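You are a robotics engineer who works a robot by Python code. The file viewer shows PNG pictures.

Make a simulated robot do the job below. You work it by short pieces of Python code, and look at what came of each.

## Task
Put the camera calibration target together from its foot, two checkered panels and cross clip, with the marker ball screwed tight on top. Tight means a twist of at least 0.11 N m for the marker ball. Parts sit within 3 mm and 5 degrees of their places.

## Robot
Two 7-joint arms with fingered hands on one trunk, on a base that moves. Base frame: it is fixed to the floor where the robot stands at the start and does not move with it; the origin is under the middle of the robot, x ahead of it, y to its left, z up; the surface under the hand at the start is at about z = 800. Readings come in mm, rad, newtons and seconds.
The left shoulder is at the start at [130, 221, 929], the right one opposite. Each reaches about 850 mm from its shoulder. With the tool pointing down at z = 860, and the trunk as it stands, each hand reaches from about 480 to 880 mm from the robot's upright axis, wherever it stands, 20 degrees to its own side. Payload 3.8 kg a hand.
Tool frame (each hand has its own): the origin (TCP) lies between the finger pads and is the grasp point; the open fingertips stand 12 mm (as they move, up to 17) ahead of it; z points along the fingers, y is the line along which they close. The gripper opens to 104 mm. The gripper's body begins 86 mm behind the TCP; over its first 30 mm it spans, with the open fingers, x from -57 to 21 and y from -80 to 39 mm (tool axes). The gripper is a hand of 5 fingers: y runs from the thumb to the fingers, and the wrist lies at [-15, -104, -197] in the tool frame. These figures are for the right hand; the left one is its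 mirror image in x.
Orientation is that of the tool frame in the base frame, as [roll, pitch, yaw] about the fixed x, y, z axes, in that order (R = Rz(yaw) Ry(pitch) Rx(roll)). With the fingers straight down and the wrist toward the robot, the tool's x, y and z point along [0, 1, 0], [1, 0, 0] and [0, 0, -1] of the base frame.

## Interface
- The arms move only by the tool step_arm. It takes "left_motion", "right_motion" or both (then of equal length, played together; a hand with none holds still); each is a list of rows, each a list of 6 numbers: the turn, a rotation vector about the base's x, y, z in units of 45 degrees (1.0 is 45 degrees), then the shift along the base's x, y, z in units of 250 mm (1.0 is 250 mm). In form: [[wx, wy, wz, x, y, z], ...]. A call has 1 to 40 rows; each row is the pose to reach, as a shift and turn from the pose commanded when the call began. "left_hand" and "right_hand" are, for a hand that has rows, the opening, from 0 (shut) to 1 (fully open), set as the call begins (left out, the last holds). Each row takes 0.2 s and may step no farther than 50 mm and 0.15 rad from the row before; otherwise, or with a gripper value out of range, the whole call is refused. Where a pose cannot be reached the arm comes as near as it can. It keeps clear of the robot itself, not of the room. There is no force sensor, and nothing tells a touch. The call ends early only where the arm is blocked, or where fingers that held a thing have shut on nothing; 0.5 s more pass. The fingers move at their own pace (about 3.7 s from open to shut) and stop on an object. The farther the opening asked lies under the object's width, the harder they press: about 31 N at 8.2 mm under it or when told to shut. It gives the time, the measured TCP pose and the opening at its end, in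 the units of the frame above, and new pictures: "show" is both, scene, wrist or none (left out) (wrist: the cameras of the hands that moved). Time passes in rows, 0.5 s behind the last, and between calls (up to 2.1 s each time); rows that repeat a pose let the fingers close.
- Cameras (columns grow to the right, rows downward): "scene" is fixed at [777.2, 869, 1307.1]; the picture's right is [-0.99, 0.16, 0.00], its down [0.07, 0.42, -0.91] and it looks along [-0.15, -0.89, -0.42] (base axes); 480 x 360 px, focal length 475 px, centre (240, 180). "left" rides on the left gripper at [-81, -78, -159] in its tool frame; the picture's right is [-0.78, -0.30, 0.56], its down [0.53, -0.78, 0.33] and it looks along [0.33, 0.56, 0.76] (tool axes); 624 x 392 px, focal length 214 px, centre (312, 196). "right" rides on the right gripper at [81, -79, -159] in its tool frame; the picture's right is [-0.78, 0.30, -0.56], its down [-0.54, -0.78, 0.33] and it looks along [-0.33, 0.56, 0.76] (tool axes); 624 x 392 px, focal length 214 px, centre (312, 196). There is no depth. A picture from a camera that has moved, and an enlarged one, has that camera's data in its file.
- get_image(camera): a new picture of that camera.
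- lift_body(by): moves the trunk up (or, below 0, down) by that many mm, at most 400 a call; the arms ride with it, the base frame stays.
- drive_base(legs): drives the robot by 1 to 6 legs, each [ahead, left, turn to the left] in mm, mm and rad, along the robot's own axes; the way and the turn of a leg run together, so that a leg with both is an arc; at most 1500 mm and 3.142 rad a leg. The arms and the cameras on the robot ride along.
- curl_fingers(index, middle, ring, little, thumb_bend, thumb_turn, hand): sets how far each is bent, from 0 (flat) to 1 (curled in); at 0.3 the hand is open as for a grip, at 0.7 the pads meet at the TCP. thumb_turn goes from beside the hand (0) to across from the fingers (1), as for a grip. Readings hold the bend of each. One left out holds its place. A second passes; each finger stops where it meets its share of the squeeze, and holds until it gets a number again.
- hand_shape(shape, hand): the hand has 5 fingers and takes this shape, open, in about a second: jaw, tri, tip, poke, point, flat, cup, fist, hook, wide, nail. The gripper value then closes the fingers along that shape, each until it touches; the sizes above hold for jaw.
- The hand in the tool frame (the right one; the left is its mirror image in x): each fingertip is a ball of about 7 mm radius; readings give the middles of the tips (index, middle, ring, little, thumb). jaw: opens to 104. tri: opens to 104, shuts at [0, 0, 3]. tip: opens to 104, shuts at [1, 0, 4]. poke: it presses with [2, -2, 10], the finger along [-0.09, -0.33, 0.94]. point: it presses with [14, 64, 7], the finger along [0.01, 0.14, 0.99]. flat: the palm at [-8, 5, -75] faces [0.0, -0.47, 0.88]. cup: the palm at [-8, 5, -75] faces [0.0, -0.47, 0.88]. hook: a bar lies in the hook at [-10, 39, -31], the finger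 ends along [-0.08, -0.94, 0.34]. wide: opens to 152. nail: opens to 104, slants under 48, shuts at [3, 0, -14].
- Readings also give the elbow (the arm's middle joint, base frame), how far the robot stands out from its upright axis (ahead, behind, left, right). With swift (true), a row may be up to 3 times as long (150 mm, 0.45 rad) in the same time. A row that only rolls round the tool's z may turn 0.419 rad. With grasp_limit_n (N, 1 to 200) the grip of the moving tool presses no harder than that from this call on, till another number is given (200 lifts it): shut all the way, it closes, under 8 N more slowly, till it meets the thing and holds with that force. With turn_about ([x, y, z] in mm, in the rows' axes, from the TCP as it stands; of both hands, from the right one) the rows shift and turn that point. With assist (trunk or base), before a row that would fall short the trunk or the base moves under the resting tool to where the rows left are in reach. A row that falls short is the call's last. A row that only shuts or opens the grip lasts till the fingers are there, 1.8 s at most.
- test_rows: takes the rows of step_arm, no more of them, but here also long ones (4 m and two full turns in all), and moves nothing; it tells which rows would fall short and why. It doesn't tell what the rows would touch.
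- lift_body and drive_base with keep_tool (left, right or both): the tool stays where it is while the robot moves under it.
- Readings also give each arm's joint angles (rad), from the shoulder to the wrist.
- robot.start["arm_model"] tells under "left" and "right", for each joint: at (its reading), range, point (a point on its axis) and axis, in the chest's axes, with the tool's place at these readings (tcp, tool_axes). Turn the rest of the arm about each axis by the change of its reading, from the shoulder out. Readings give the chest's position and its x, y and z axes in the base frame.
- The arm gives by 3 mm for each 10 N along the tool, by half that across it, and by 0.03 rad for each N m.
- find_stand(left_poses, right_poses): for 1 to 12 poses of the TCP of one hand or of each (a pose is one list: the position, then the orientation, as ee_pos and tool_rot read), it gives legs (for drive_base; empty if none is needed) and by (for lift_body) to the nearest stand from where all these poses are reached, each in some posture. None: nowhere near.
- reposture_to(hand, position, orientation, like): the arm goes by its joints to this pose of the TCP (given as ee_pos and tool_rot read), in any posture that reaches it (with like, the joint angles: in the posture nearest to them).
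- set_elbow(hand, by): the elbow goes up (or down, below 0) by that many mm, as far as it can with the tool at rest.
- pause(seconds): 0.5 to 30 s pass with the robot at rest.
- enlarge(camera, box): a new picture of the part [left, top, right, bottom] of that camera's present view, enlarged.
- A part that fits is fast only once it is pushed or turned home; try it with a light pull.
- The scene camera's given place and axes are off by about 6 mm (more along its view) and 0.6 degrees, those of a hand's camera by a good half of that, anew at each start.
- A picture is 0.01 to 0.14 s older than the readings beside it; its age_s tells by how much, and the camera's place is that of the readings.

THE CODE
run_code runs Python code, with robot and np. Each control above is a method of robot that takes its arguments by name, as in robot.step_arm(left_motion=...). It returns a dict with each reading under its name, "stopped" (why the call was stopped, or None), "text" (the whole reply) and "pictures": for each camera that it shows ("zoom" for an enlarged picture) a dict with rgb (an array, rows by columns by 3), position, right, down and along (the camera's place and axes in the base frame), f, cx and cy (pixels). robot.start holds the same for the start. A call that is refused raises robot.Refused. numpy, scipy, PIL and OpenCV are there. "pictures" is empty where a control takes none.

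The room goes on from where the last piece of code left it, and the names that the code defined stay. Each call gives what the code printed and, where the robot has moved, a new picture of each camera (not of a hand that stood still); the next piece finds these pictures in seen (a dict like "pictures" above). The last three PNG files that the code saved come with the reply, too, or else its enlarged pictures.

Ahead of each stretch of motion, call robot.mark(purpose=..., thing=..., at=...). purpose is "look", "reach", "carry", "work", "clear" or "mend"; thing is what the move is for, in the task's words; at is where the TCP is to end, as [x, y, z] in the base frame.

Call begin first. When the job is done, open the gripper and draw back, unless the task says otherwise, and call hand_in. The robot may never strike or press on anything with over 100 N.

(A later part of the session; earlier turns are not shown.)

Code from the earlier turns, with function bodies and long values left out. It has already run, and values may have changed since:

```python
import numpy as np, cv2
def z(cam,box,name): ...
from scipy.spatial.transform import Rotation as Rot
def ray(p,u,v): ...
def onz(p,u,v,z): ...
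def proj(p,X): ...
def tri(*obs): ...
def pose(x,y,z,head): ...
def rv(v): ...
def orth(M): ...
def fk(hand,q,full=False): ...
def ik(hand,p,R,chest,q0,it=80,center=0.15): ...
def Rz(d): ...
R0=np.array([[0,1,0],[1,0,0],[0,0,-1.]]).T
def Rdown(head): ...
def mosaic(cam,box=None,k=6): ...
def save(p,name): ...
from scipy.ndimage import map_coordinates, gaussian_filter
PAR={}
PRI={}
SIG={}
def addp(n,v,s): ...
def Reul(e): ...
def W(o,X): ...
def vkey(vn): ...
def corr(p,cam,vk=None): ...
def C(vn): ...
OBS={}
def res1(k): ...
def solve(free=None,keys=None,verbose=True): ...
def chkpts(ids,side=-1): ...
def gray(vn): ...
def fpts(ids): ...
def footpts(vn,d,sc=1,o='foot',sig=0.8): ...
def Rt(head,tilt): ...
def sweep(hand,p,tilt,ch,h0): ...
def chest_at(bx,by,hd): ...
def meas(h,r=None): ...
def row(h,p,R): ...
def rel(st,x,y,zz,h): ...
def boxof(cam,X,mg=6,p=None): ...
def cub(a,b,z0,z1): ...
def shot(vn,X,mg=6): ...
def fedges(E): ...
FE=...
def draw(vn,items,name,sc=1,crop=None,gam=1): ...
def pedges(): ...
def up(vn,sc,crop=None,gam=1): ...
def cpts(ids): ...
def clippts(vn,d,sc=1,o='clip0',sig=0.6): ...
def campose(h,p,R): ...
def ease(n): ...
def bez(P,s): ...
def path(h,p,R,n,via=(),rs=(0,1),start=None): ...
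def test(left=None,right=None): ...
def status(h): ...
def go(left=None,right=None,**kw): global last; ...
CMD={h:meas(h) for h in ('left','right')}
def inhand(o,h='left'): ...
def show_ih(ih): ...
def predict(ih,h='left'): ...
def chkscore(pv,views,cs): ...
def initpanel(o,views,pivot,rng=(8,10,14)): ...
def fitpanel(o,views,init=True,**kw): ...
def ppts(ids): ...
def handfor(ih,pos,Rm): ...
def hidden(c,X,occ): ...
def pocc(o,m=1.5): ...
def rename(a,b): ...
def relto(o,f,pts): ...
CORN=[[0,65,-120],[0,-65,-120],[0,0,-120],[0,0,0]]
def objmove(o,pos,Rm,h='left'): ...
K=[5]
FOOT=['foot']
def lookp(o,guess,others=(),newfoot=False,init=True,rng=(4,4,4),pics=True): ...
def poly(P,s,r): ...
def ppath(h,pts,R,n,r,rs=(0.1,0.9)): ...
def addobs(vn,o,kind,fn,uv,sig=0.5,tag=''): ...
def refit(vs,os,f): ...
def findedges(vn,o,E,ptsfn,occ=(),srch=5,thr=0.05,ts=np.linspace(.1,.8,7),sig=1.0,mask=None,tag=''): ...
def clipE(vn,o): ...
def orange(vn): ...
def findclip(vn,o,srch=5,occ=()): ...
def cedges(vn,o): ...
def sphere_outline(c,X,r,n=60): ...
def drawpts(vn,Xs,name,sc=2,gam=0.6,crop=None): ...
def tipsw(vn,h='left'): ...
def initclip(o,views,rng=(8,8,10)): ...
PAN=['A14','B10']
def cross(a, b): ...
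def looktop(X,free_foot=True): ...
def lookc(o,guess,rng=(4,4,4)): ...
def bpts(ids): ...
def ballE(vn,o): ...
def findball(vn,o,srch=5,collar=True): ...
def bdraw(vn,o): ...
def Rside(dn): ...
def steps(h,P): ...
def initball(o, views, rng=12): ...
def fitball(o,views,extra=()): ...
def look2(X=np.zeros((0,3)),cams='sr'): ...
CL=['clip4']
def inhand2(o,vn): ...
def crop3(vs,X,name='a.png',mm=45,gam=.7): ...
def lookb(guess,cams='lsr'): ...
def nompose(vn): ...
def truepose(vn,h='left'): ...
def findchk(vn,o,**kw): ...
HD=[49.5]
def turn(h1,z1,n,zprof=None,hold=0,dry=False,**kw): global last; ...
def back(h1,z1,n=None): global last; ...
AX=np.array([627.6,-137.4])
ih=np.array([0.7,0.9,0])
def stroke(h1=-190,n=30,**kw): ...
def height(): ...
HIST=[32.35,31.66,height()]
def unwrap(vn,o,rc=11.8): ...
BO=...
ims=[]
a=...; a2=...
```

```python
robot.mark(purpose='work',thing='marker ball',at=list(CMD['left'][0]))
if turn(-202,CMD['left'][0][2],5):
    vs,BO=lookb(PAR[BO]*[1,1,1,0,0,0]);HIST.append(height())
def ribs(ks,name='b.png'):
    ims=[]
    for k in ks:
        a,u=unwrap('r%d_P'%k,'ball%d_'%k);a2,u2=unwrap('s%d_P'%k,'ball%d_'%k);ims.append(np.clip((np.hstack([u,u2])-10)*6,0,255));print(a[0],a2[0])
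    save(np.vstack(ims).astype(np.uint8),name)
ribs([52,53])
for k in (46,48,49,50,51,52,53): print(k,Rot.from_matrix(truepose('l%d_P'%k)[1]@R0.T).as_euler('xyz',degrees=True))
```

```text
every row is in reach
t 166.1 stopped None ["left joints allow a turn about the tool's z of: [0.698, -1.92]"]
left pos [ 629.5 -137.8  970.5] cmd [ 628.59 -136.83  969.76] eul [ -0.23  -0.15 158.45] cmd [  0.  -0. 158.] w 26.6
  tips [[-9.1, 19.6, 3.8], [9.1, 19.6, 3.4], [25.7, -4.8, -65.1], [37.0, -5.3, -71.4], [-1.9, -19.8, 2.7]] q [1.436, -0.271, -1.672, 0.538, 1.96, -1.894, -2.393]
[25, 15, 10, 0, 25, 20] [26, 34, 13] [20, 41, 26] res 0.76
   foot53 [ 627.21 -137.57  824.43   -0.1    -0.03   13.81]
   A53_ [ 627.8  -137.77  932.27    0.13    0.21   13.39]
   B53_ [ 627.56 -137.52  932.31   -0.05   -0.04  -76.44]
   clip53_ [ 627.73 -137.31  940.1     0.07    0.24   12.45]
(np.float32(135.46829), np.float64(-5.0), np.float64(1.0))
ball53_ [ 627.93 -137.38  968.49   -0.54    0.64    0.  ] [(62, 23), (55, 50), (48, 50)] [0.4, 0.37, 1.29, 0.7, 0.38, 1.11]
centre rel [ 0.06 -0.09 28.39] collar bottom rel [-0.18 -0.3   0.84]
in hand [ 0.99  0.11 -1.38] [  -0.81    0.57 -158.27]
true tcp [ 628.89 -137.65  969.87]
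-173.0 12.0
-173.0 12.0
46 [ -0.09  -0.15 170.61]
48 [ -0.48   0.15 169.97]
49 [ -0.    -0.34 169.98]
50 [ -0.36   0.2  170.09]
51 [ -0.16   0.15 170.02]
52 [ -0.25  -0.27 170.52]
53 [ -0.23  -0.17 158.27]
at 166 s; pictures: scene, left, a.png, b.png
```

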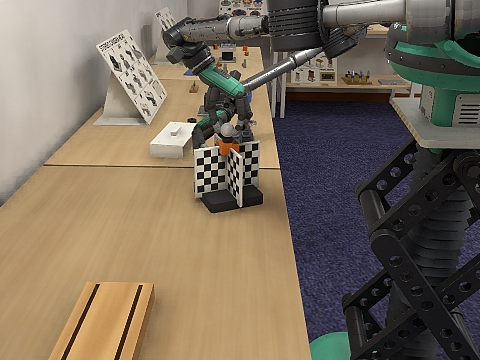

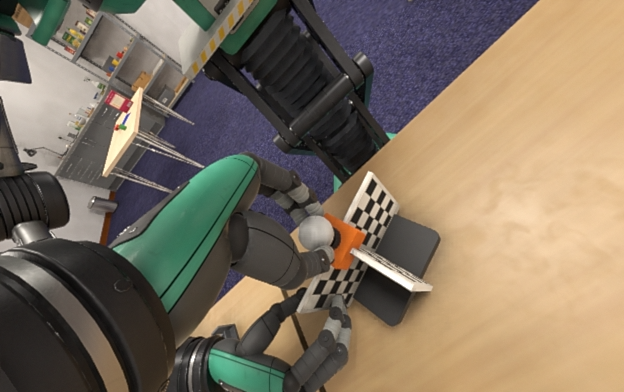

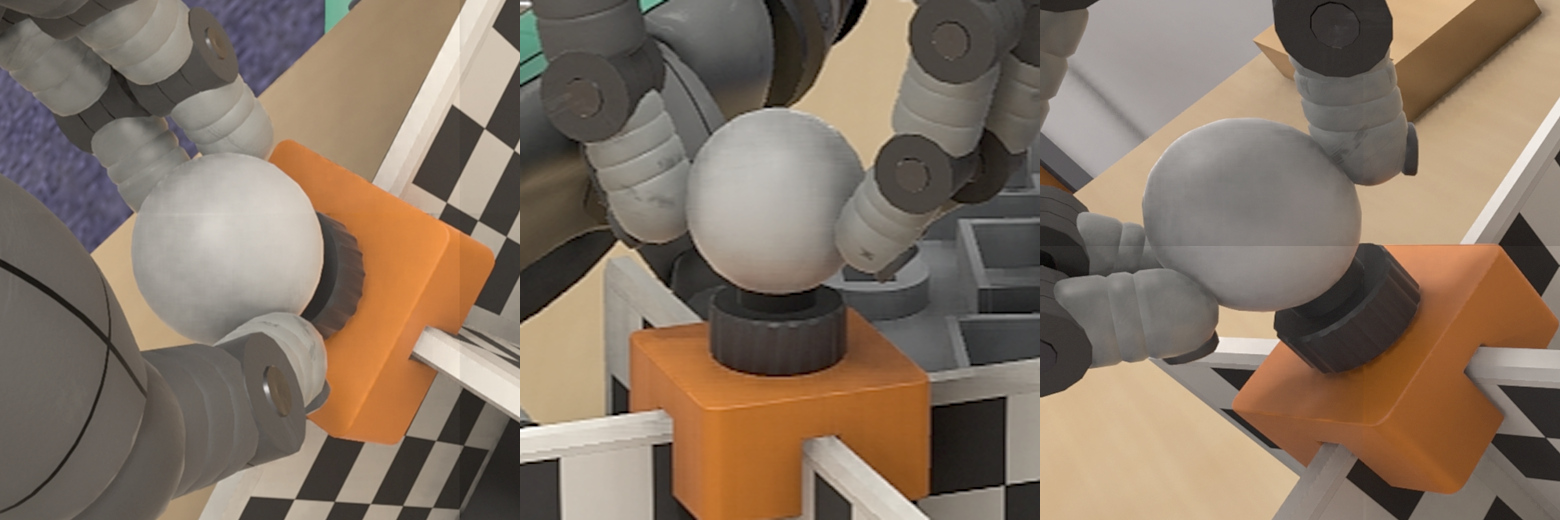

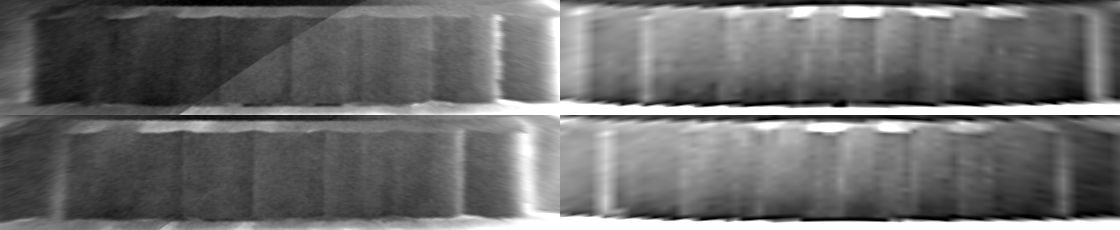

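```python
back(-80,PAR[BO][2]+2.4)
if stroke(-125,n=9):
    vs,BO=lookb(PAR[BO]*[1,1,1,0,0,0]);HIST.append(height())
ribs([52,53,54]);print(Rot.from_matrix(truepose(vs[0])[1]@R0.T).as_euler('xyz',degrees=True))
```

```text
every row is in reach
t 170.2 stopped None
left pos [ 627.4 -136.2  971. ] cmd [ 626.59 -136.87  970.89] eul [ -0.34  -0.09 -79.63] cmd [  0.  -0. -80.] w 48.4
  tips [[-8.7, 30.4, 4.0], [8.9, 30.5, 4.1], [24.7, -6.3, -56.1], [35.8, -7.6, -62.4], [0.2, -32.7, 3.5]] q [1.714, 0.421, -1.988, 1.787, 1.349, -0.562, 0.384]
every row is in reach
t 173.9 stopped None ["left joints allow a turn about the tool's z of: [1.92, -0.524]"]
left pos [ 628.9 -136.1  971. ] cmd [ 627.26 -136.31  969.57] eul [  -0.06   -0.03 -124.84] cmd [   0.    0. -125.] w 23.5
  tips [[-8.1, 12.2, 2.1], [8.6, 19.6, 4.1], [24.6, -2.7, -65.9], [37.4, -4.6, -71.2], [0.0, -17.8, 2.2]] q [1.484, 0.342, -1.71, 1.419, 2.042, -0.979, -1.04]
[0, 0, 8, 22, 25, 19] [6, 34, 6] [4, 41, 36] res 7.41
   foot54 [ 628.22 -137.14  824.51   -0.1    -0.02   13.76]
   A54_ [ 633.91 -145.78  933.55    1.96    3.12   13.57]
   B54_ [ 633.07 -146.09  932.96   -2.33    2.7   -76.36]
   clip54_ [ 634.77 -146.49  941.45    2.57    3.8    12.74]
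(np.float32(167.22208), np.float64(-12.0), np.float64(-12.0))
ball54_ [ 629.64 -137.43  965.83   -1.96    9.09    0.  ] [(11, 4), (19, 3), (11, 4)] [1.17, 1.97, 0.34, 0.59, 2.46, 0.7]
centre rel [-4.61 11.03 23.65] collar bottom rel [-7.25  9.84 -3.75]
in hand [ -3.08   0.47 -19.48] [ -1.29   8.86 125.19]
true tcp [ 627.56 -139.46  985.34]
-173.0 12.0
-173.0 12.0
-174.0 12.0
[   0.19   -0.67 -125.09]
at 174 s; pictures: scene, left, a.png, b.png
```

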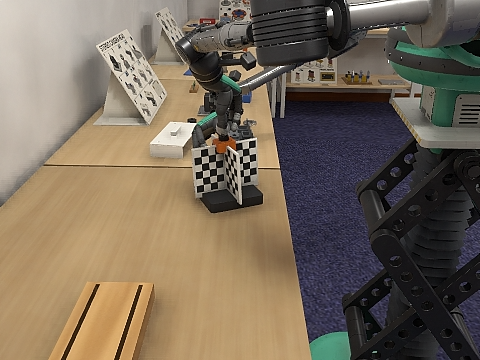

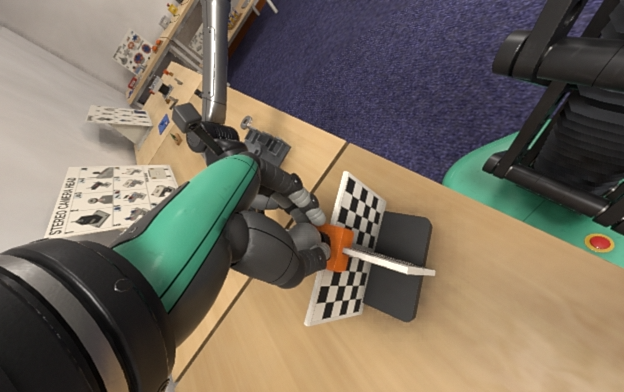

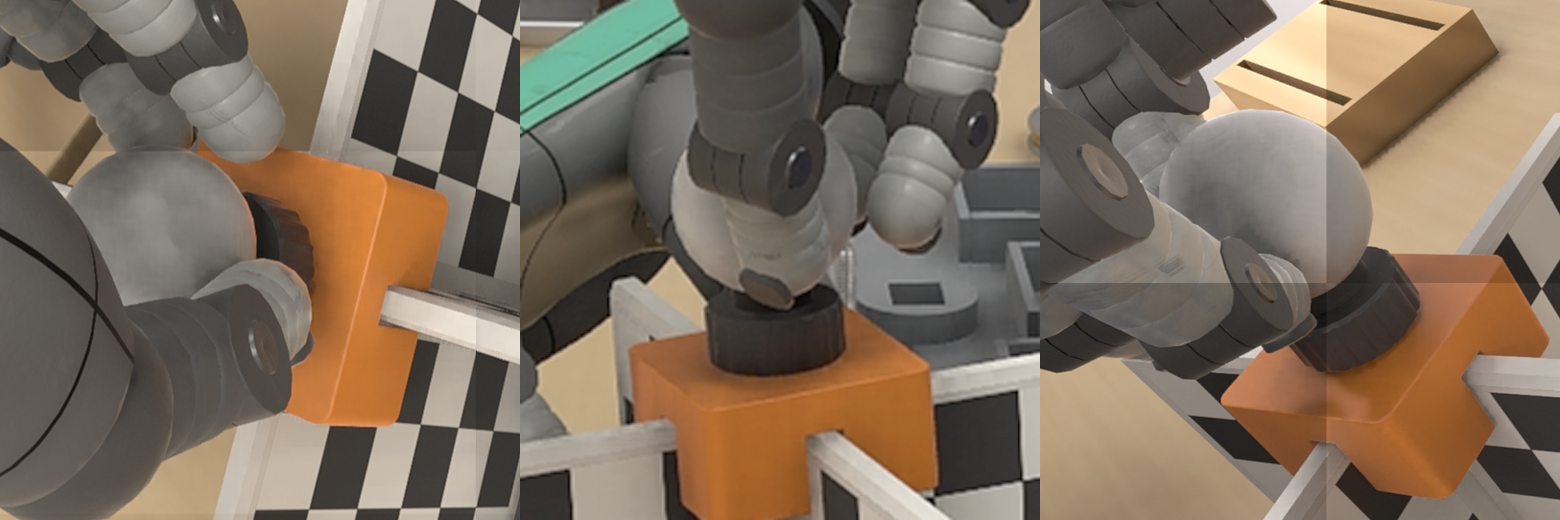

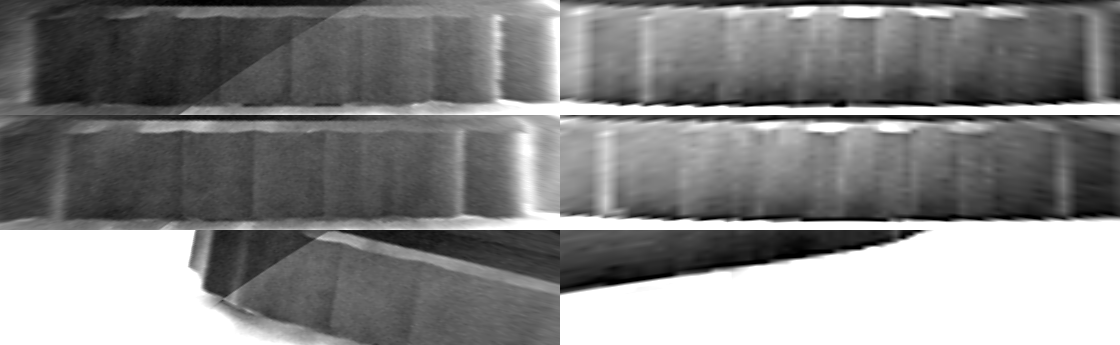

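```python
a,b=PAN;f=FOOT[0];c=CL[0]
for k in [k for k in OBS if k[0] in vs]: del OBS[k]
for n in ('v_l54','v_r54'): PAR[n][:]=0
PAR[f]=PAR['foot53'].copy();PRI[f]=PAR[f].copy();SIG[f]=np.array([5,5,5,3,3,3.])
Rm=Reul(PAR[c][3:]);X=PAR[c][:3]-Rm@[0,0,7.9]
PAR[a]=np.r_[X,PAR[c][3:5],13.4];PAR[b]=np.r_[X,Rot.from_matrix(Reul(PAR[a][3:])@Rz(-90)).as_euler('xyz',degrees=True)]
for o in (a,b): initpanel(o,vs,X,rng=(2,2,2))
for it in range(3):
    n=[findchk(v,o,srch=6) for o in (a,b) for v in vs];solve([a,b,'v_l54','v_r54'],verbose=False)
for sr in (8,5,3):
    m=[findedges(v,f,FE,fpts,[pocc(a),pocc(b)],srch=sr,thr=0.03) for v in vs];nc=[findclip(v,c,sr,[pocc(x,.5) for x in PAN]) for v in vs]
    solve([a,b,f,c,'v_l54','v_r54'],verbose=sr==3)
addp(BO,np.r_[W(c,[0,0,28.4])[0],Rot.from_matrix(Reul(PAR[c][3:])@Rz(-12.5)).as_euler('xyz',degrees=True)],10)
for sr in (8,5,3):
    n=[findball(v,BO,sr) for v in vs];solve([BO],verbose=sr==3)
print('rel',(PAR[BO][:3]-PAR[c][:3])@Reul(PAR[c][3:]));show_ih(inhand2(BO,vs[0]))
for o in (a,b): print(relto(o,f,CORN))
save(up(vs[1],1.5,gam=.7),'a.png');save(up(vs[2],.8,gam=.7),'b.png')
def unwrap(vn,o,rc=11.8,Rm=np.eye(3)):
    c=C(vn);X=PAR[o][:3];a0={'r':-103,'s':82}[vn[0]];a=a0+np.arange(-70,70,0.25);zz=np.arange(10.5,-1,-.1)
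    Rm=Reul(np.r_[PAR[o][3:5],0]) if np.abs(PAR[o][3:5]).max()>1.5 else np.eye(3)
    P=X+np.stack([rc*np.cos(np.radians(a))[None]+0*zz[:,None],rc*np.sin(np.radians(a))[None]+0*zz[:,None],zz[:,None]-27.6+0*a[None]],-1)@Rm.T
    q=proj(c,P.reshape(-1,3))-.5
    return a,map_coordinates(gray(vn),[q[:,1],q[:,0]],order=1).reshape(P.shape[:2])
ribs([52,53,54],'c.png');status('right')
```

```text
init [ 0.54  5.02  3.68 -0.74 -0.74  0.34] 0.52
init [0.69 3.16 1.28 1.99 0.69 1.11] 1.19
A54_ [ 634.63 -142.29  934.76    2.48    2.99   13.67] +- [0.09 0.39 0.18 0.07 0.06 0.05]
B54_ [ 633.58 -142.93  934.52   -2.18    3.21  -76.19] +- [0.06 0.4  0.17 0.04 0.07 0.07]
foot54 [ 627.41 -138.08  824.86   -0.82   -0.16   13.76] +- [0.09 0.42 0.23 0.17 0.14 0.09]
clip54_ [ 635.37 -143.01  942.77    2.96    3.79   12.75] +- [0.07 0.4  0.17 0.13 0.12 0.13]
v_l54 [ 0.   -0.18  0.71  0.03  0.07  0.09] +- [0.32 0.27 0.39 0.06 0.06 0.05]
v_r54 [-1.01  0.05  0.68  0.   -0.15 -0.  ] +- [0.38 0.31 0.18 0.05 0.07 0.06]
s54_P/A54_ 15 0.15; r54_P/A54_ 11 0.25; l54_P/B54_ 27 0.12; s54_P/B54_ 25 0.21; r54_P/B54_ 19 0.12; l54_P/foot54L 27 0.46; s54_P/foot54L 23 0.58; r54_P/foot54L 12 0.96; l54_P/clip54_L 24 0.62; s54_P/clip54_L 46 0.29; r54_P/clip54_L 35 0.35
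ball54_ [ 637.48 -143.89  970.97    1.89    4.1     6.38] +- [0.03 0.05 0.02 0.37 0.18 4.14]
l54_P/ball54_SL 17 0.55; l54_P/ball54_CL 21 0.63; s54_P/ball54_SL 47 0.30; s54_P/ball54_CL 50 0.43; r54_P/ball54_SL 47 0.65; r54_P/ball54_CL 45 1.03
rel [-0.    0.13 28.29]
in hand [ 0.37 13.1   0.66] [  1.9    4.   131.28]
[[  0.01  64.44  -6.09]
 [ -0.52 -65.34 -13.57]
 [ -0.26  -0.45  -9.83]
 [  6.32  -7.38 109.79]]
[[ 65.18   0.91 -12.71]
 [-64.71   0.44  -7.41]
 [  0.23   0.68 -10.06]
 [  5.14  -7.75 109.55]]
-173.0 12.0
-173.0 12.0
-173.0 12.0
right pos [ 644.6 -202.5  883.3] cmd [ 642.72 -199.31  884.48] eul [56.84  0.18 13.97] cmd [57.    0.   13.65] w 14.1
  tips [[6.0, 14.4, 3.9], [-11.3, 14.1, 4.4], [-28.2, 13.6, -0.3], [-42.4, 16.6, -11.8], [-0.5, -14.6, 3.2]] q [0.799, 0.862, -1.234, 1.258, 2.494, -0.853, -0.565]
at 174 s; pictures: a.png, b.png, c.png
```

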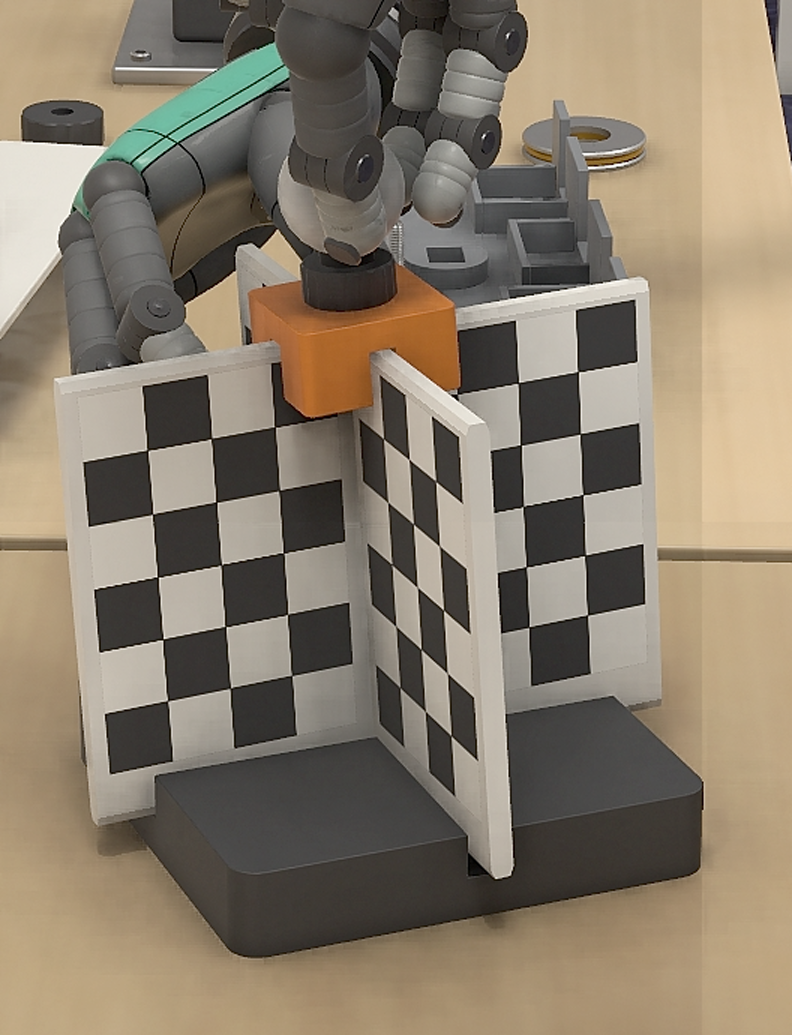

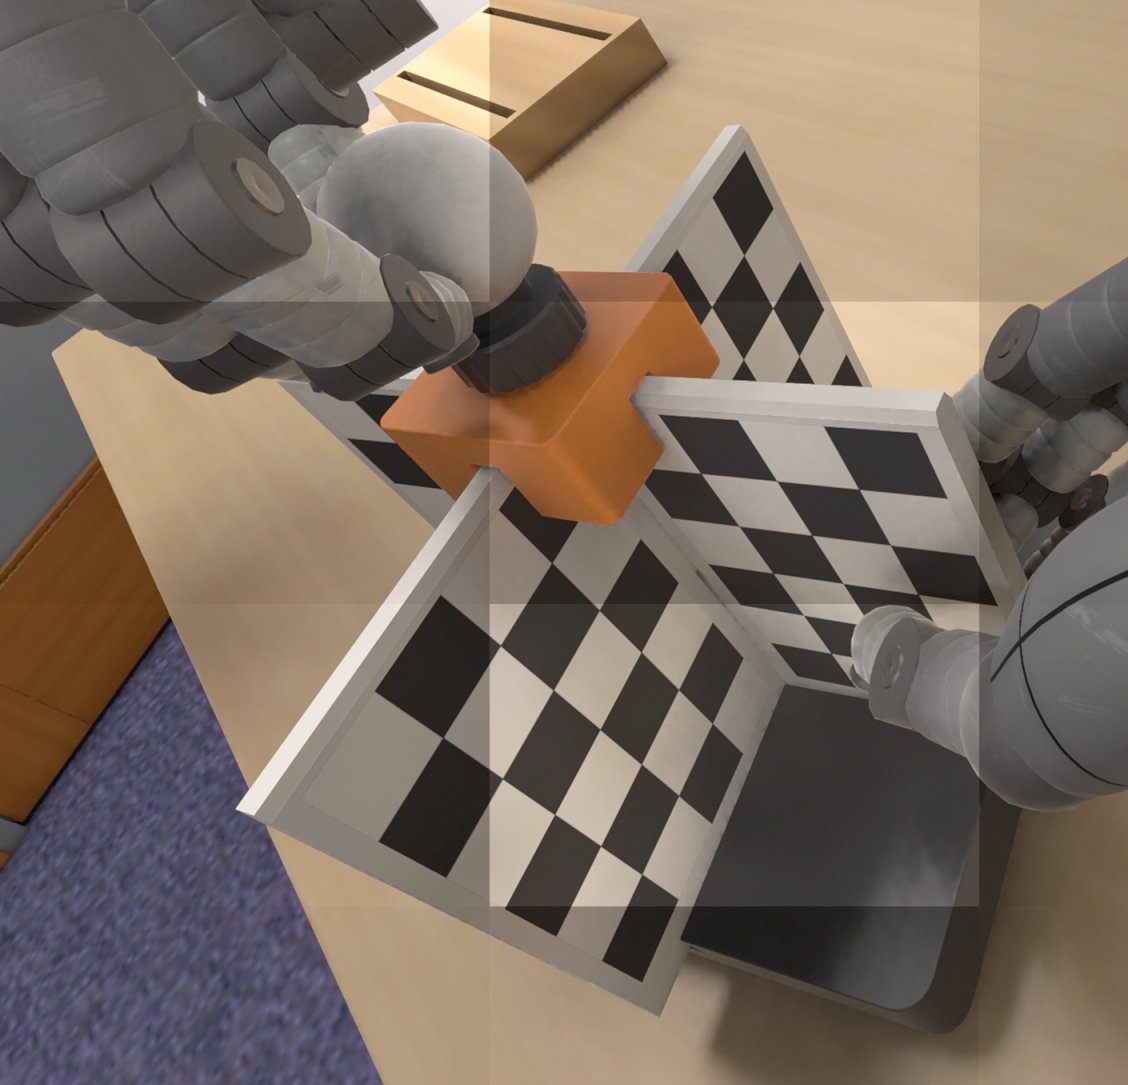

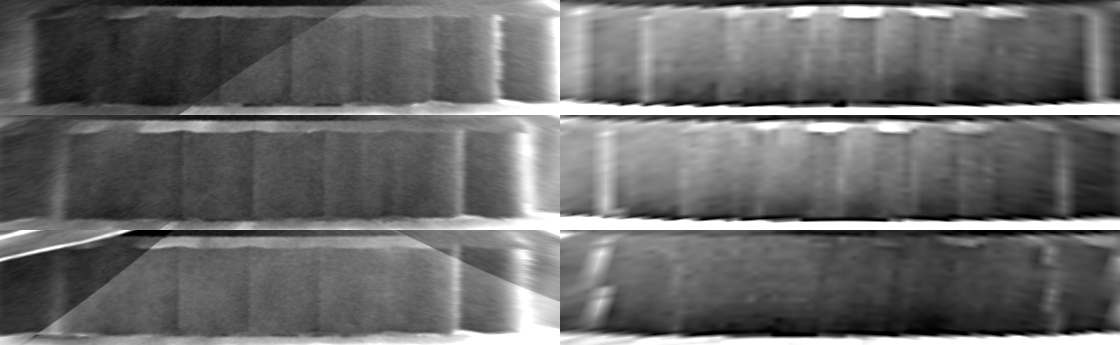

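```python
p0,Rc=CMD['left'];d=np.array([627.7,-137.6,968.5])-PAR[BO][:3]
robot.mark(purpose='mend',thing='checkered panels',at=list(p0+d))
go(path('left',p0+d,Rc,5))
pn=np.r_[AX-(Rz(HD[0])@ih)[:2],970.5]
go([CMD['left']]*2+path('left',pn,Rc,4),left_hand=0.44)
PAN[:]=['A53_','B53_'];FOOT[0]='foot53';CL[0]='clip53_'
vs,BO=lookb(PAR['ball53_']*[1,1,1,0,0,0]);HIST.append(height())
ribs([52,53,55]);print(Rot.from_matrix(truepose(vs[0])[1]@R0.T).as_euler('xyz',degrees=True))
for o in PAN: print(relto(o,FOOT[0],CORN))
```

```text
t 175.3 stopped None
["left joints allow a turn about the tool's z of: [2.094, -0.524]"]
left pos [ 618.  -130.3  968. ] cmd [ 617.48 -130.02  967.1 ] eul [  -0.06   -0.03 -124.78] cmd [   0.    0. -125.] w 20.5
  tips [[-9.0, 13.2, 3.0], [7.4, 19.1, 4.3], [25.2, -4.0, -63.0], [36.1, -7.3, -67.8], [-0.2, -19.7, 2.6]] q [1.482, 0.367, -1.719, 1.471, 2.023, -0.956, -1.014]
t 177.8 stopped None
["left joints allow a turn about the tool's z of: [1.92, -0.524]"]
left pos [ 628.1 -137.   971.4] cmd [ 627.26 -136.31  970.5 ] eul [  -0.06   -0.15 -124.78] cmd [   0.    0. -125.] w 45.1
  tips [[-9.0, 29.9, 4.3], [8.8, 30.8, 4.5], [24.9, -7.0, -55.8], [37.5, -8.8, -62.3], [-0.3, -31.1, 2.9]] q [1.477, 0.34, -1.702, 1.415, 2.035, -0.983, -1.037]
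[0, 15, 10, 26, 25, 20] [28, 23, 14] [22, 43, 30] res 1.7
   foot55 [ 627.43 -137.82  824.46   -0.11   -0.03   13.71]
   A55_ [ 629.26 -138.49  932.26    0.07    0.81   13.58]
   B55_ [ 628.2  -139.05  932.26    0.      0.67  -76.17]
   clip55_ [ 629.48 -138.75  940.11   -0.06    0.2    13.6 ]
(np.float32(130.4173), np.float64(1.0), np.float64(0.0))
ball55_ [ 629.53 -138.76  968.48   -0.15    0.07   -0.  ] [(66, 38), (35, 47), (40, 41)] [0.39, 0.35, 0.8, 1.16, 0.39, 0.8]
centre rel [-0.06 -0.06 28.37] collar bottom rel [-0.01 -0.09  0.81]
in hand [ 0.    2.88 -1.59] [ -0.21  -0.08 124.88]
true tcp [ 627.17 -137.11  970.07]
-173.0 12.0
-173.0 12.0
-173.0 12.0
[  -0.16   -0.04 -124.88]
[[  0.09  64.08 -11.99]
 [ -0.23 -65.92 -12.4 ]
 [ -0.07  -0.92 -12.19]
 [  1.67  -1.3  107.79]]
[[ 65.45   0.19 -12.23]
 [-64.55  -0.07 -12.17]
 [  0.45   0.06 -12.2 ]
 [  0.51  -1.58 107.79]]
at 178 s; pictures: scene, left, a.png, b.png
```

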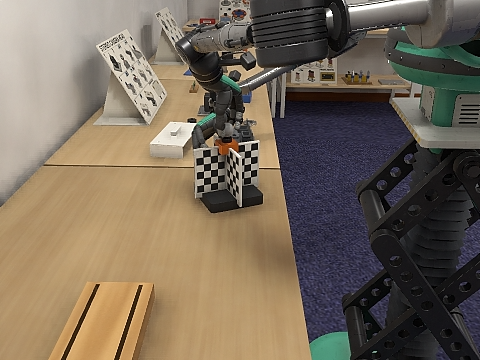

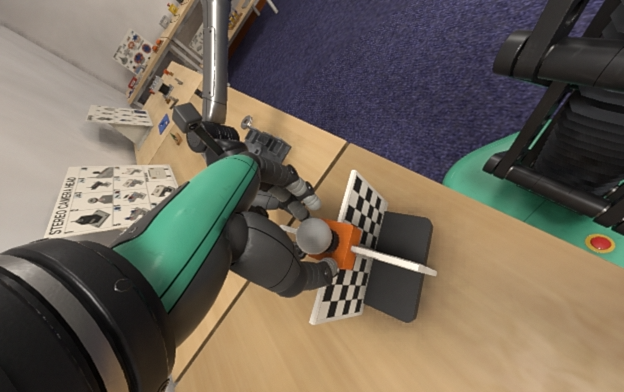

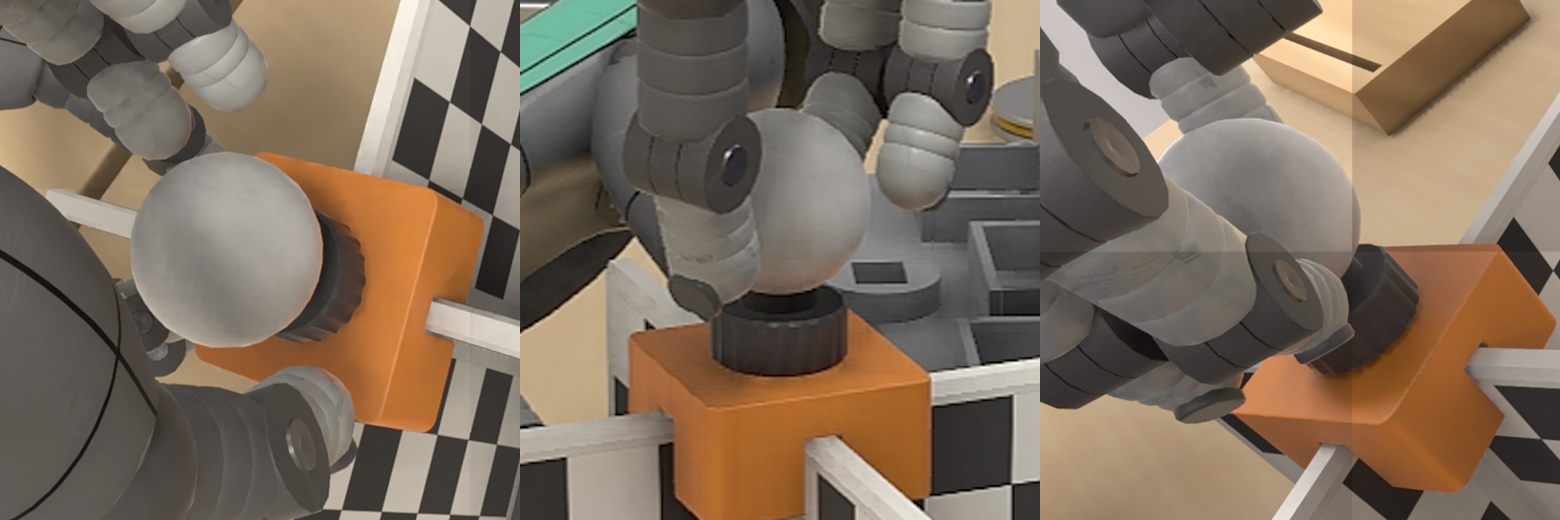

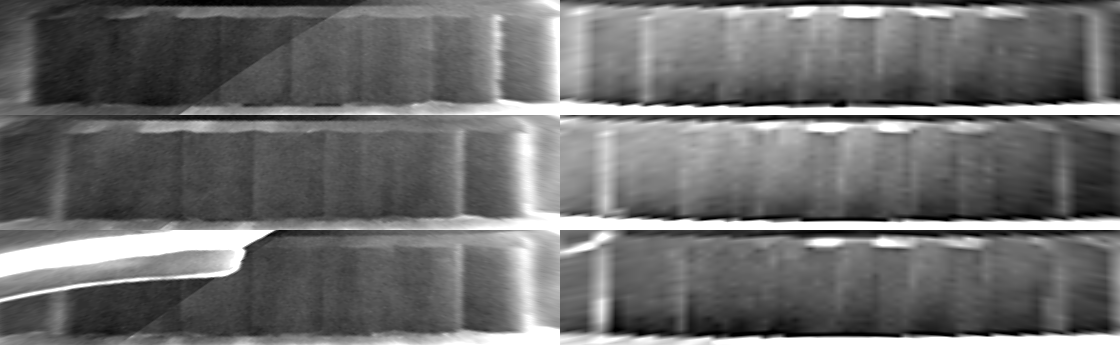

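```python
p0,Rc=CMD['left'];pn=p0+Rz(HD[0])@[-0.7,2.6,0]
robot.mark(purpose='work',thing='marker ball',at=list(p0))
go(path('left',pn,Rc,2)+[(pn-[0,0,dz],Rc) for dz in (0,0,0.4,0.8)],left_hand=0.15,grasp_limit_n=25)
vs,BO=lookb(PAR[BO]*[1,1,1,0,0,0]);print(Rot.from_matrix(truepose(vs[0])[1]@R0.T).as_euler('xyz',degrees=True))
if abs(inhand2(BO,vs[0])[0][1])<2.5 and turn(-138,CMD['left'][0][2]-0.4,6):
    vs,BO=lookb(PAR[BO]*[1,1,1,0,0,0]);print(Rot.from_matrix(truepose(vs[0])[1]@R0.T).as_euler('xyz',degrees=True))
ribs(list(range(55,K[0]+1)))
```

```text
t 179.5 stopped None
["left joints allow a turn about the tool's z of: [1.745, -0.524]"]
left pos [ 631.  -137.7  970.6] cmd [ 629.8  -137.23  969.7 ] eul [  -0.17   -0.03 -124.78] cmd [   0.    0. -125.] w 23.4
  tips [[-9.6, 18.0, 4.3], [10.3, 18.4, 2.8], [25.3, -6.9, -63.1], [36.2, -8.6, -68.2], [0.0, -19.3, 1.9]] q [1.475, 0.333, -1.698, 1.4, 2.037, -0.99, -1.045]
[0, 15, 10, 26, 25, 19] [28, 23, 14] [26, 44, 37] res 1.87
   foot56 [ 627.45 -137.94  824.44   -0.12   -0.03   13.73]
   A56_ [ 629.4  -138.56  932.24    0.06    0.85   13.64]
   B56_ [ 628.32 -139.21  932.23   -0.02    0.72  -76.17]
   clip56_ [ 630.13 -139.36  940.63    1.26    1.7    13.93]
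(np.float32(127.24104), np.float64(0.0), np.float64(2.0))
ball56_ [ 631.08 -139.75  968.99    0.51    2.05   -0.  ] [(44, 29), (41, 50), (34, 48)] [0.38, 0.36, 0.75, 0.96, 0.73, 1.07]
centre rel [-0.01  0.02 28.38] collar bottom rel [-0.09 -0.11  0.82]
in hand [ 0.64  1.95 -0.78] [  0.42   1.92 124.89]
true tcp [ 629.85 -138.11  969.77]
[  -0.16   -0.   -124.89]
every row is in reach
t 180.9 stopped None ["left joints allow a turn about the tool's z of: [1.745, -0.873]"]
left pos [ 628.8 -137.2  970.4] cmd [ 627.52 -136.26  969.3 ] eul [   0.11    0.32 -137.04] cmd [   0.    0. -138.] w 22.1
  tips [[-9.6, 18.0, 4.3], [8.1, 17.9, 2.9], [24.9, -4.2, -64.6], [36.8, -5.2, -69.4], [-4.0, -20.1, 3.0]] q [1.466, 0.262, -1.681, 1.285, 2.103, -1.141, -1.279]
[0, 15, 10, 26, 25, 19] [26, 24, 13] [24, 45, 41] res 2.02
   foot57 [ 627.44 -137.93  824.43   -0.13   -0.03   13.69]
   A57_ [ 628.35 -138.14  932.26   -0.03    0.48   13.38]
   B57_ [ 627.58 -138.24  932.24   -0.01    0.23  -76.5 ]
   clip57_ [ 628.39 -137.93  940.23   -0.56    0.65   12.  ]
(np.float32(126.59166), np.float64(-1.0), np.float64(0.0))
ball57_ [ 628.55 -137.7   968.59   -0.85    0.64    0.  ] [(51, 25), (45, 50), (46, 50)] [0.73, 0.4, 0.81, 1.41, 0.71, 1.07]
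centre rel [-0.12 -0.08 28.36] collar bottom rel [-0.19 -0.15  0.8 ]
in hand [-0.01 -0.14 -0.94] [ -1.     0.81 137.09]
true tcp [ 628.64 -137.81  969.53]
[  -0.      0.23 -137.09]
-173.0 12.0
-173.0 12.0
-173.0 12.0
at 181 s; pictures: scene, left, a.png, b.png
```

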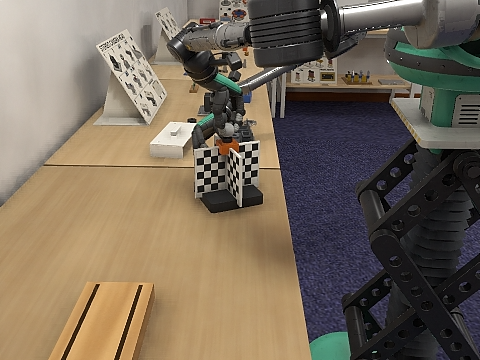

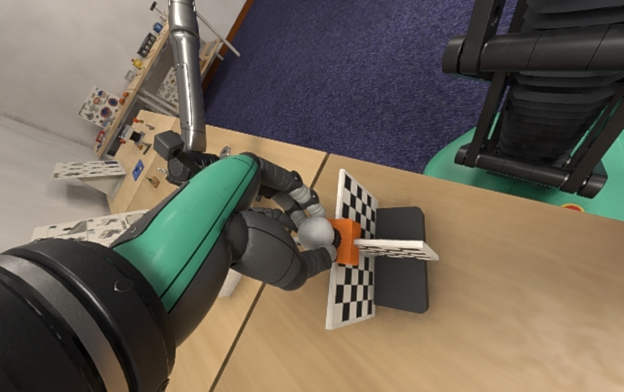

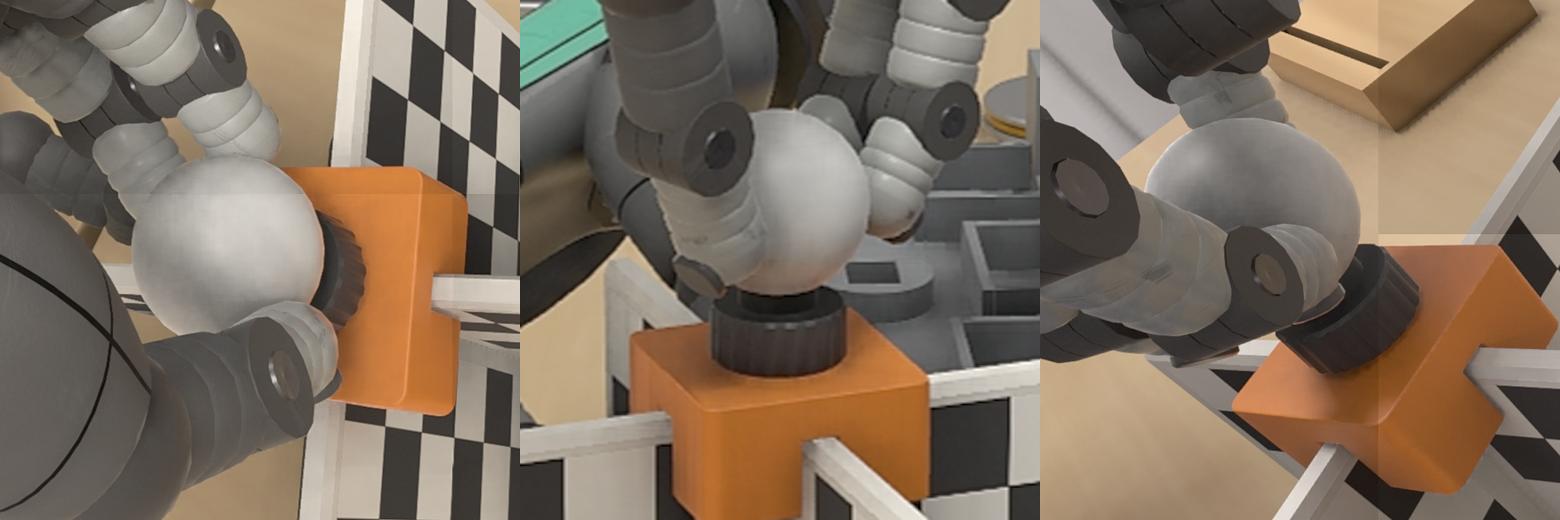

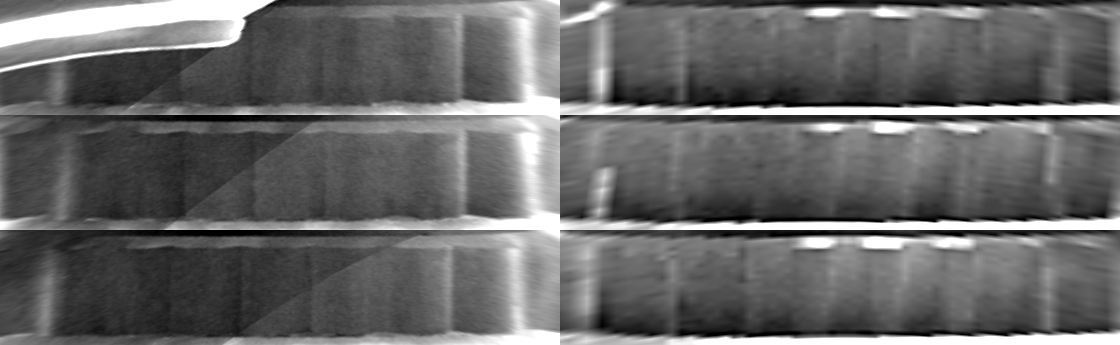

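```python
p0,Rc=CMD['left']
robot.mark(purpose='clear',thing='marker ball',at=list(p0+[0,0,80]))
go([(p0+[-0.2*i,0,0.3*i],Rc) for i in (1,2,3)],left_hand=0.52)
vs,BO=lookb(PAR[BO]*[1,1,1,0,0,0]);print(Rot.from_matrix(truepose(vs[0])[1]@R0.T).as_euler('xyz',degrees=True))
ribs([56,57,58])
for o in PAN: print(relto(o,FOOT[0],CORN))
print('clip',relto(CL[0],FOOT[0],[[0,0,0]]),'ball',relto(BO,FOOT[0],[[0,0,0]]))
```

```text
t 182.7 stopped None
["left joints allow a turn about the tool's z of: [1.745, -0.873]"]
left pos [ 628.3 -137.1  971.5] cmd [ 626.92 -136.26  970.2 ] eul [  -0.34   -0.15 -137.73] cmd [   0.    0. -138.] w 54.1
  tips [[-9.0, 33.5, 3.7], [9.0, 33.9, 3.9], [25.5, -6.7, -55.7], [36.0, -8.6, -62.0], [0.1, -34.8, 3.0]] q [1.463, 0.257, -1.677, 1.274, 2.11, -1.157, -1.292]
[0, 15, 10, 26, 25, 20] [26, 22, 13] [27, 46, 35] res 2.1
   foot58 [ 627.54 -137.66  824.45   -0.14   -0.03   13.73]
   A58_ [ 627.78 -137.08  932.32    0.04    0.29   13.43]
   B58_ [ 627.1  -136.87  932.35    0.01   -0.36  -76.4 ]
   clip58_ [ 627.68 -136.79  940.24   -0.35    0.15   12.4 ]
(np.float32(138.08221), np.float64(-1.0), np.float64(0.0))
ball58_ [ 627.69 -136.77  968.6    -0.5     0.15   -0.  ] [(69, 31), (64, 50), (58, 37)] [0.37, 0.37, 0.73, 0.65, 0.4, 0.77]
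centre rel [-0.06 -0.16 28.36] collar bottom rel [-0.11 -0.21  0.81]
in hand [-0.    0.03 -1.58] [ -0.74  -0.13 137.83]
true tcp [ 627.68 -136.76  970.19]
[  -0.37   -0.04 -137.83]
-173.0 12.0
-173.0 12.0
-173.0 12.0
[[  0.09  65.63 -11.92]
 [ -0.58 -64.37 -12.34]
 [ -0.24   0.63 -12.13]
 [  0.42   0.24 107.87]]
[[ 64.79  -0.   -12.12]
 [-65.21   0.3  -12.09]
 [ -0.21   0.15 -12.1 ]
 [ -0.18   0.61 107.9 ]]
clip [[  0.4    0.52 115.78]] ball [[  0.43   0.47 144.15]]
at 183 s; pictures: scene, left, a.png, b.png
```

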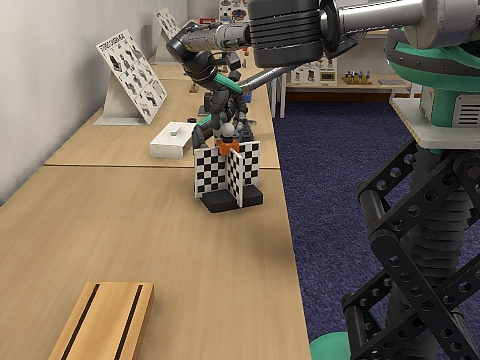

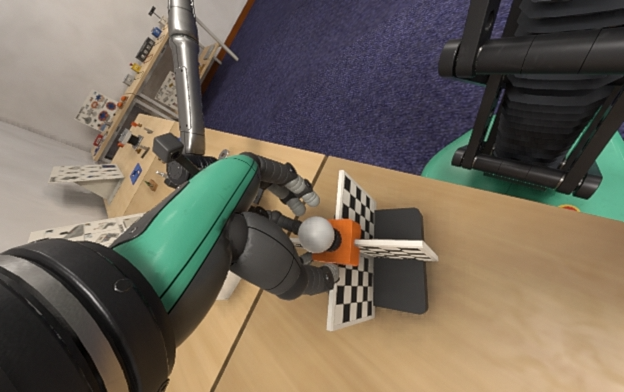

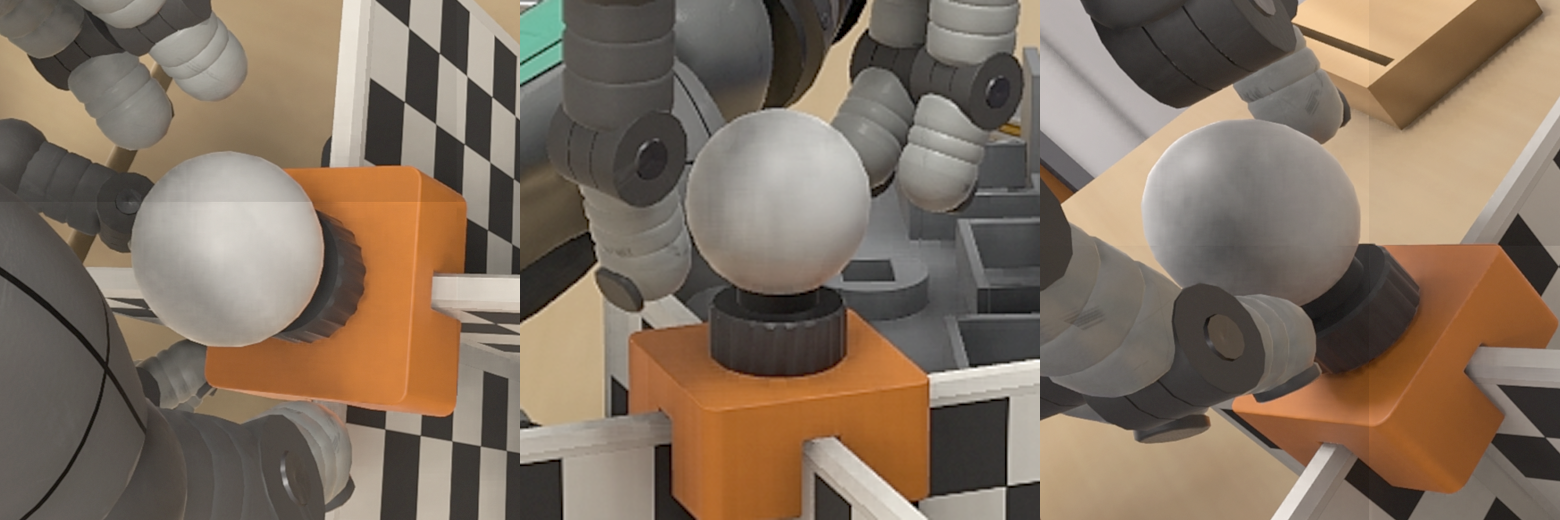

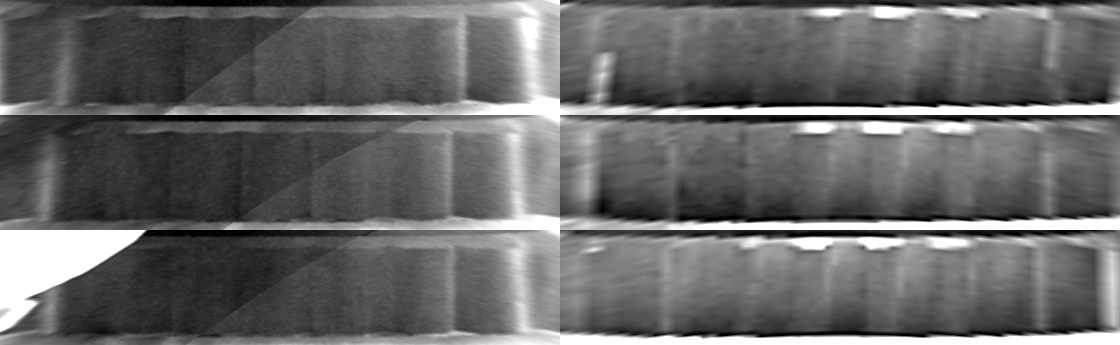

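```python
CMD['right']=truepose(vs[2]);p0,Rc=CMD['left'];pr,Rr=CMD['right']
Lp=ppath('left',[p0+[0,0,85],[650,-10,1075]],Rdown(-105),12,[(45,70)],rs=(0.2,1))
Rp=path('right',pr-105*Rr[:,2]+[-15,0,15],Rr,12,via=[pr-50*Rr[:,2]])
print(steps('left',Lp),steps('right',Rp))
robot.mark(purpose='clear',thing='camera calibration target',at=[650,-10,1075])
if test(Lp,Rp): go(Lp,Rp,left_hand=1.0,right_hand=0.8)
vs,BO=lookb(PAR[BO]*[1,1,1,0,0,0])
for o in PAN: print(relto(o,FOOT[0],CORN))
print('clip',relto(CL[0],FOOT[0],[[0,0,0]]),'ball',relto(BO,FOOT[0],[[0,0,0]]));save(up(vs[1],1.3),'b.png')
```

```text
(np.float64(27.337063721378986), 0.09979318328268198) (np.float64(13.931403642011631), 0.0)
every row is in reach
t 185.4 stopped None
["left joints allow a turn about the tool's z of: [2.618, -3.665]", "right joints allow a turn about the tool's z of: [2.443, -0.698]"]
left pos [ 650.4  -10.6 1075.1] cmd [ 650.  -10. 1075.] eul [  -0.4    -0.15 -104.9 ] cmd [  -0.    0. -105.] w 103.5
  tips [[-9.3, 58.8, 3.0], [8.7, 58.7, 4.2], [25.0, -7.3, -55.5], [37.7, -8.0, -61.6], [0.4, -59.5, 2.9]] q [1.693, 0.848, -1.679, 1.871, 2.007, -0.979, -0.675]
right pos [ 651.5 -288.   956.3] cmd [ 650.64 -287.27  955.37] eul [56.84  0.18 13.97] cmd [56.99  0.2  14.07] w 82.5
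  tips [[6.4, 48.5, 3.7], [-10.8, 48.9, 4.7], [-28.1, 49.1, -0.3], [-43.0, 50.3, -15.0], [0.4, -50.3, 2.7]] q [0.908, 0.958, -1.161, 1.173, 2.492, -1.084, -0.499]
[0, 15, 15, 27, 25, 23] [28, 26, 23] [30, 41, 36] res 0.78
   foot59 [ 627.47 -137.35  824.46   -0.14   -0.02   13.85]
   A59_ [ 627.79 -136.79  932.45    0.04    0.24   13.44]
   B59_ [ 627.16 -136.59  932.47   -0.01   -0.39  -76.4 ]
   clip59_ [ 627.77 -136.47  940.31   -0.31    0.38   12.57]
(np.float32(123.59096), np.float64(-1.0), np.float64(0.0))
ball59_ [ 627.75 -136.41  968.73   -0.63   -0.04    0.  ] [(79, 50), (75, 50), (71, 50)] [0.4, 0.35, 0.4, 0.46, 0.71, 0.66]
centre rel [-0.19 -0.09 28.43] collar bottom rel [-0.05 -0.24  0.87]
in hand [ 126.77   11.34 -105.77] [ -0.62  -0.39 105.01]
true tcp [ 650.28  -11.01 1074.35]
[[  0.39  65.58 -11.8 ]
 [ -0.52 -64.41 -12.21]
 [ -0.07   0.59 -12.  ]
 [  0.48   0.2  107.99]]
[[ 64.86  -0.26 -12.02]
 [-65.14   0.29 -11.95]
 [ -0.14   0.02 -11.98]
 [ -0.08   0.55 108.02]]
clip [[  0.54   0.5  115.85]] ball [[  0.55   0.49 144.28]]
at 185 s; pictures: scene, right, left, a.png, b.png
```

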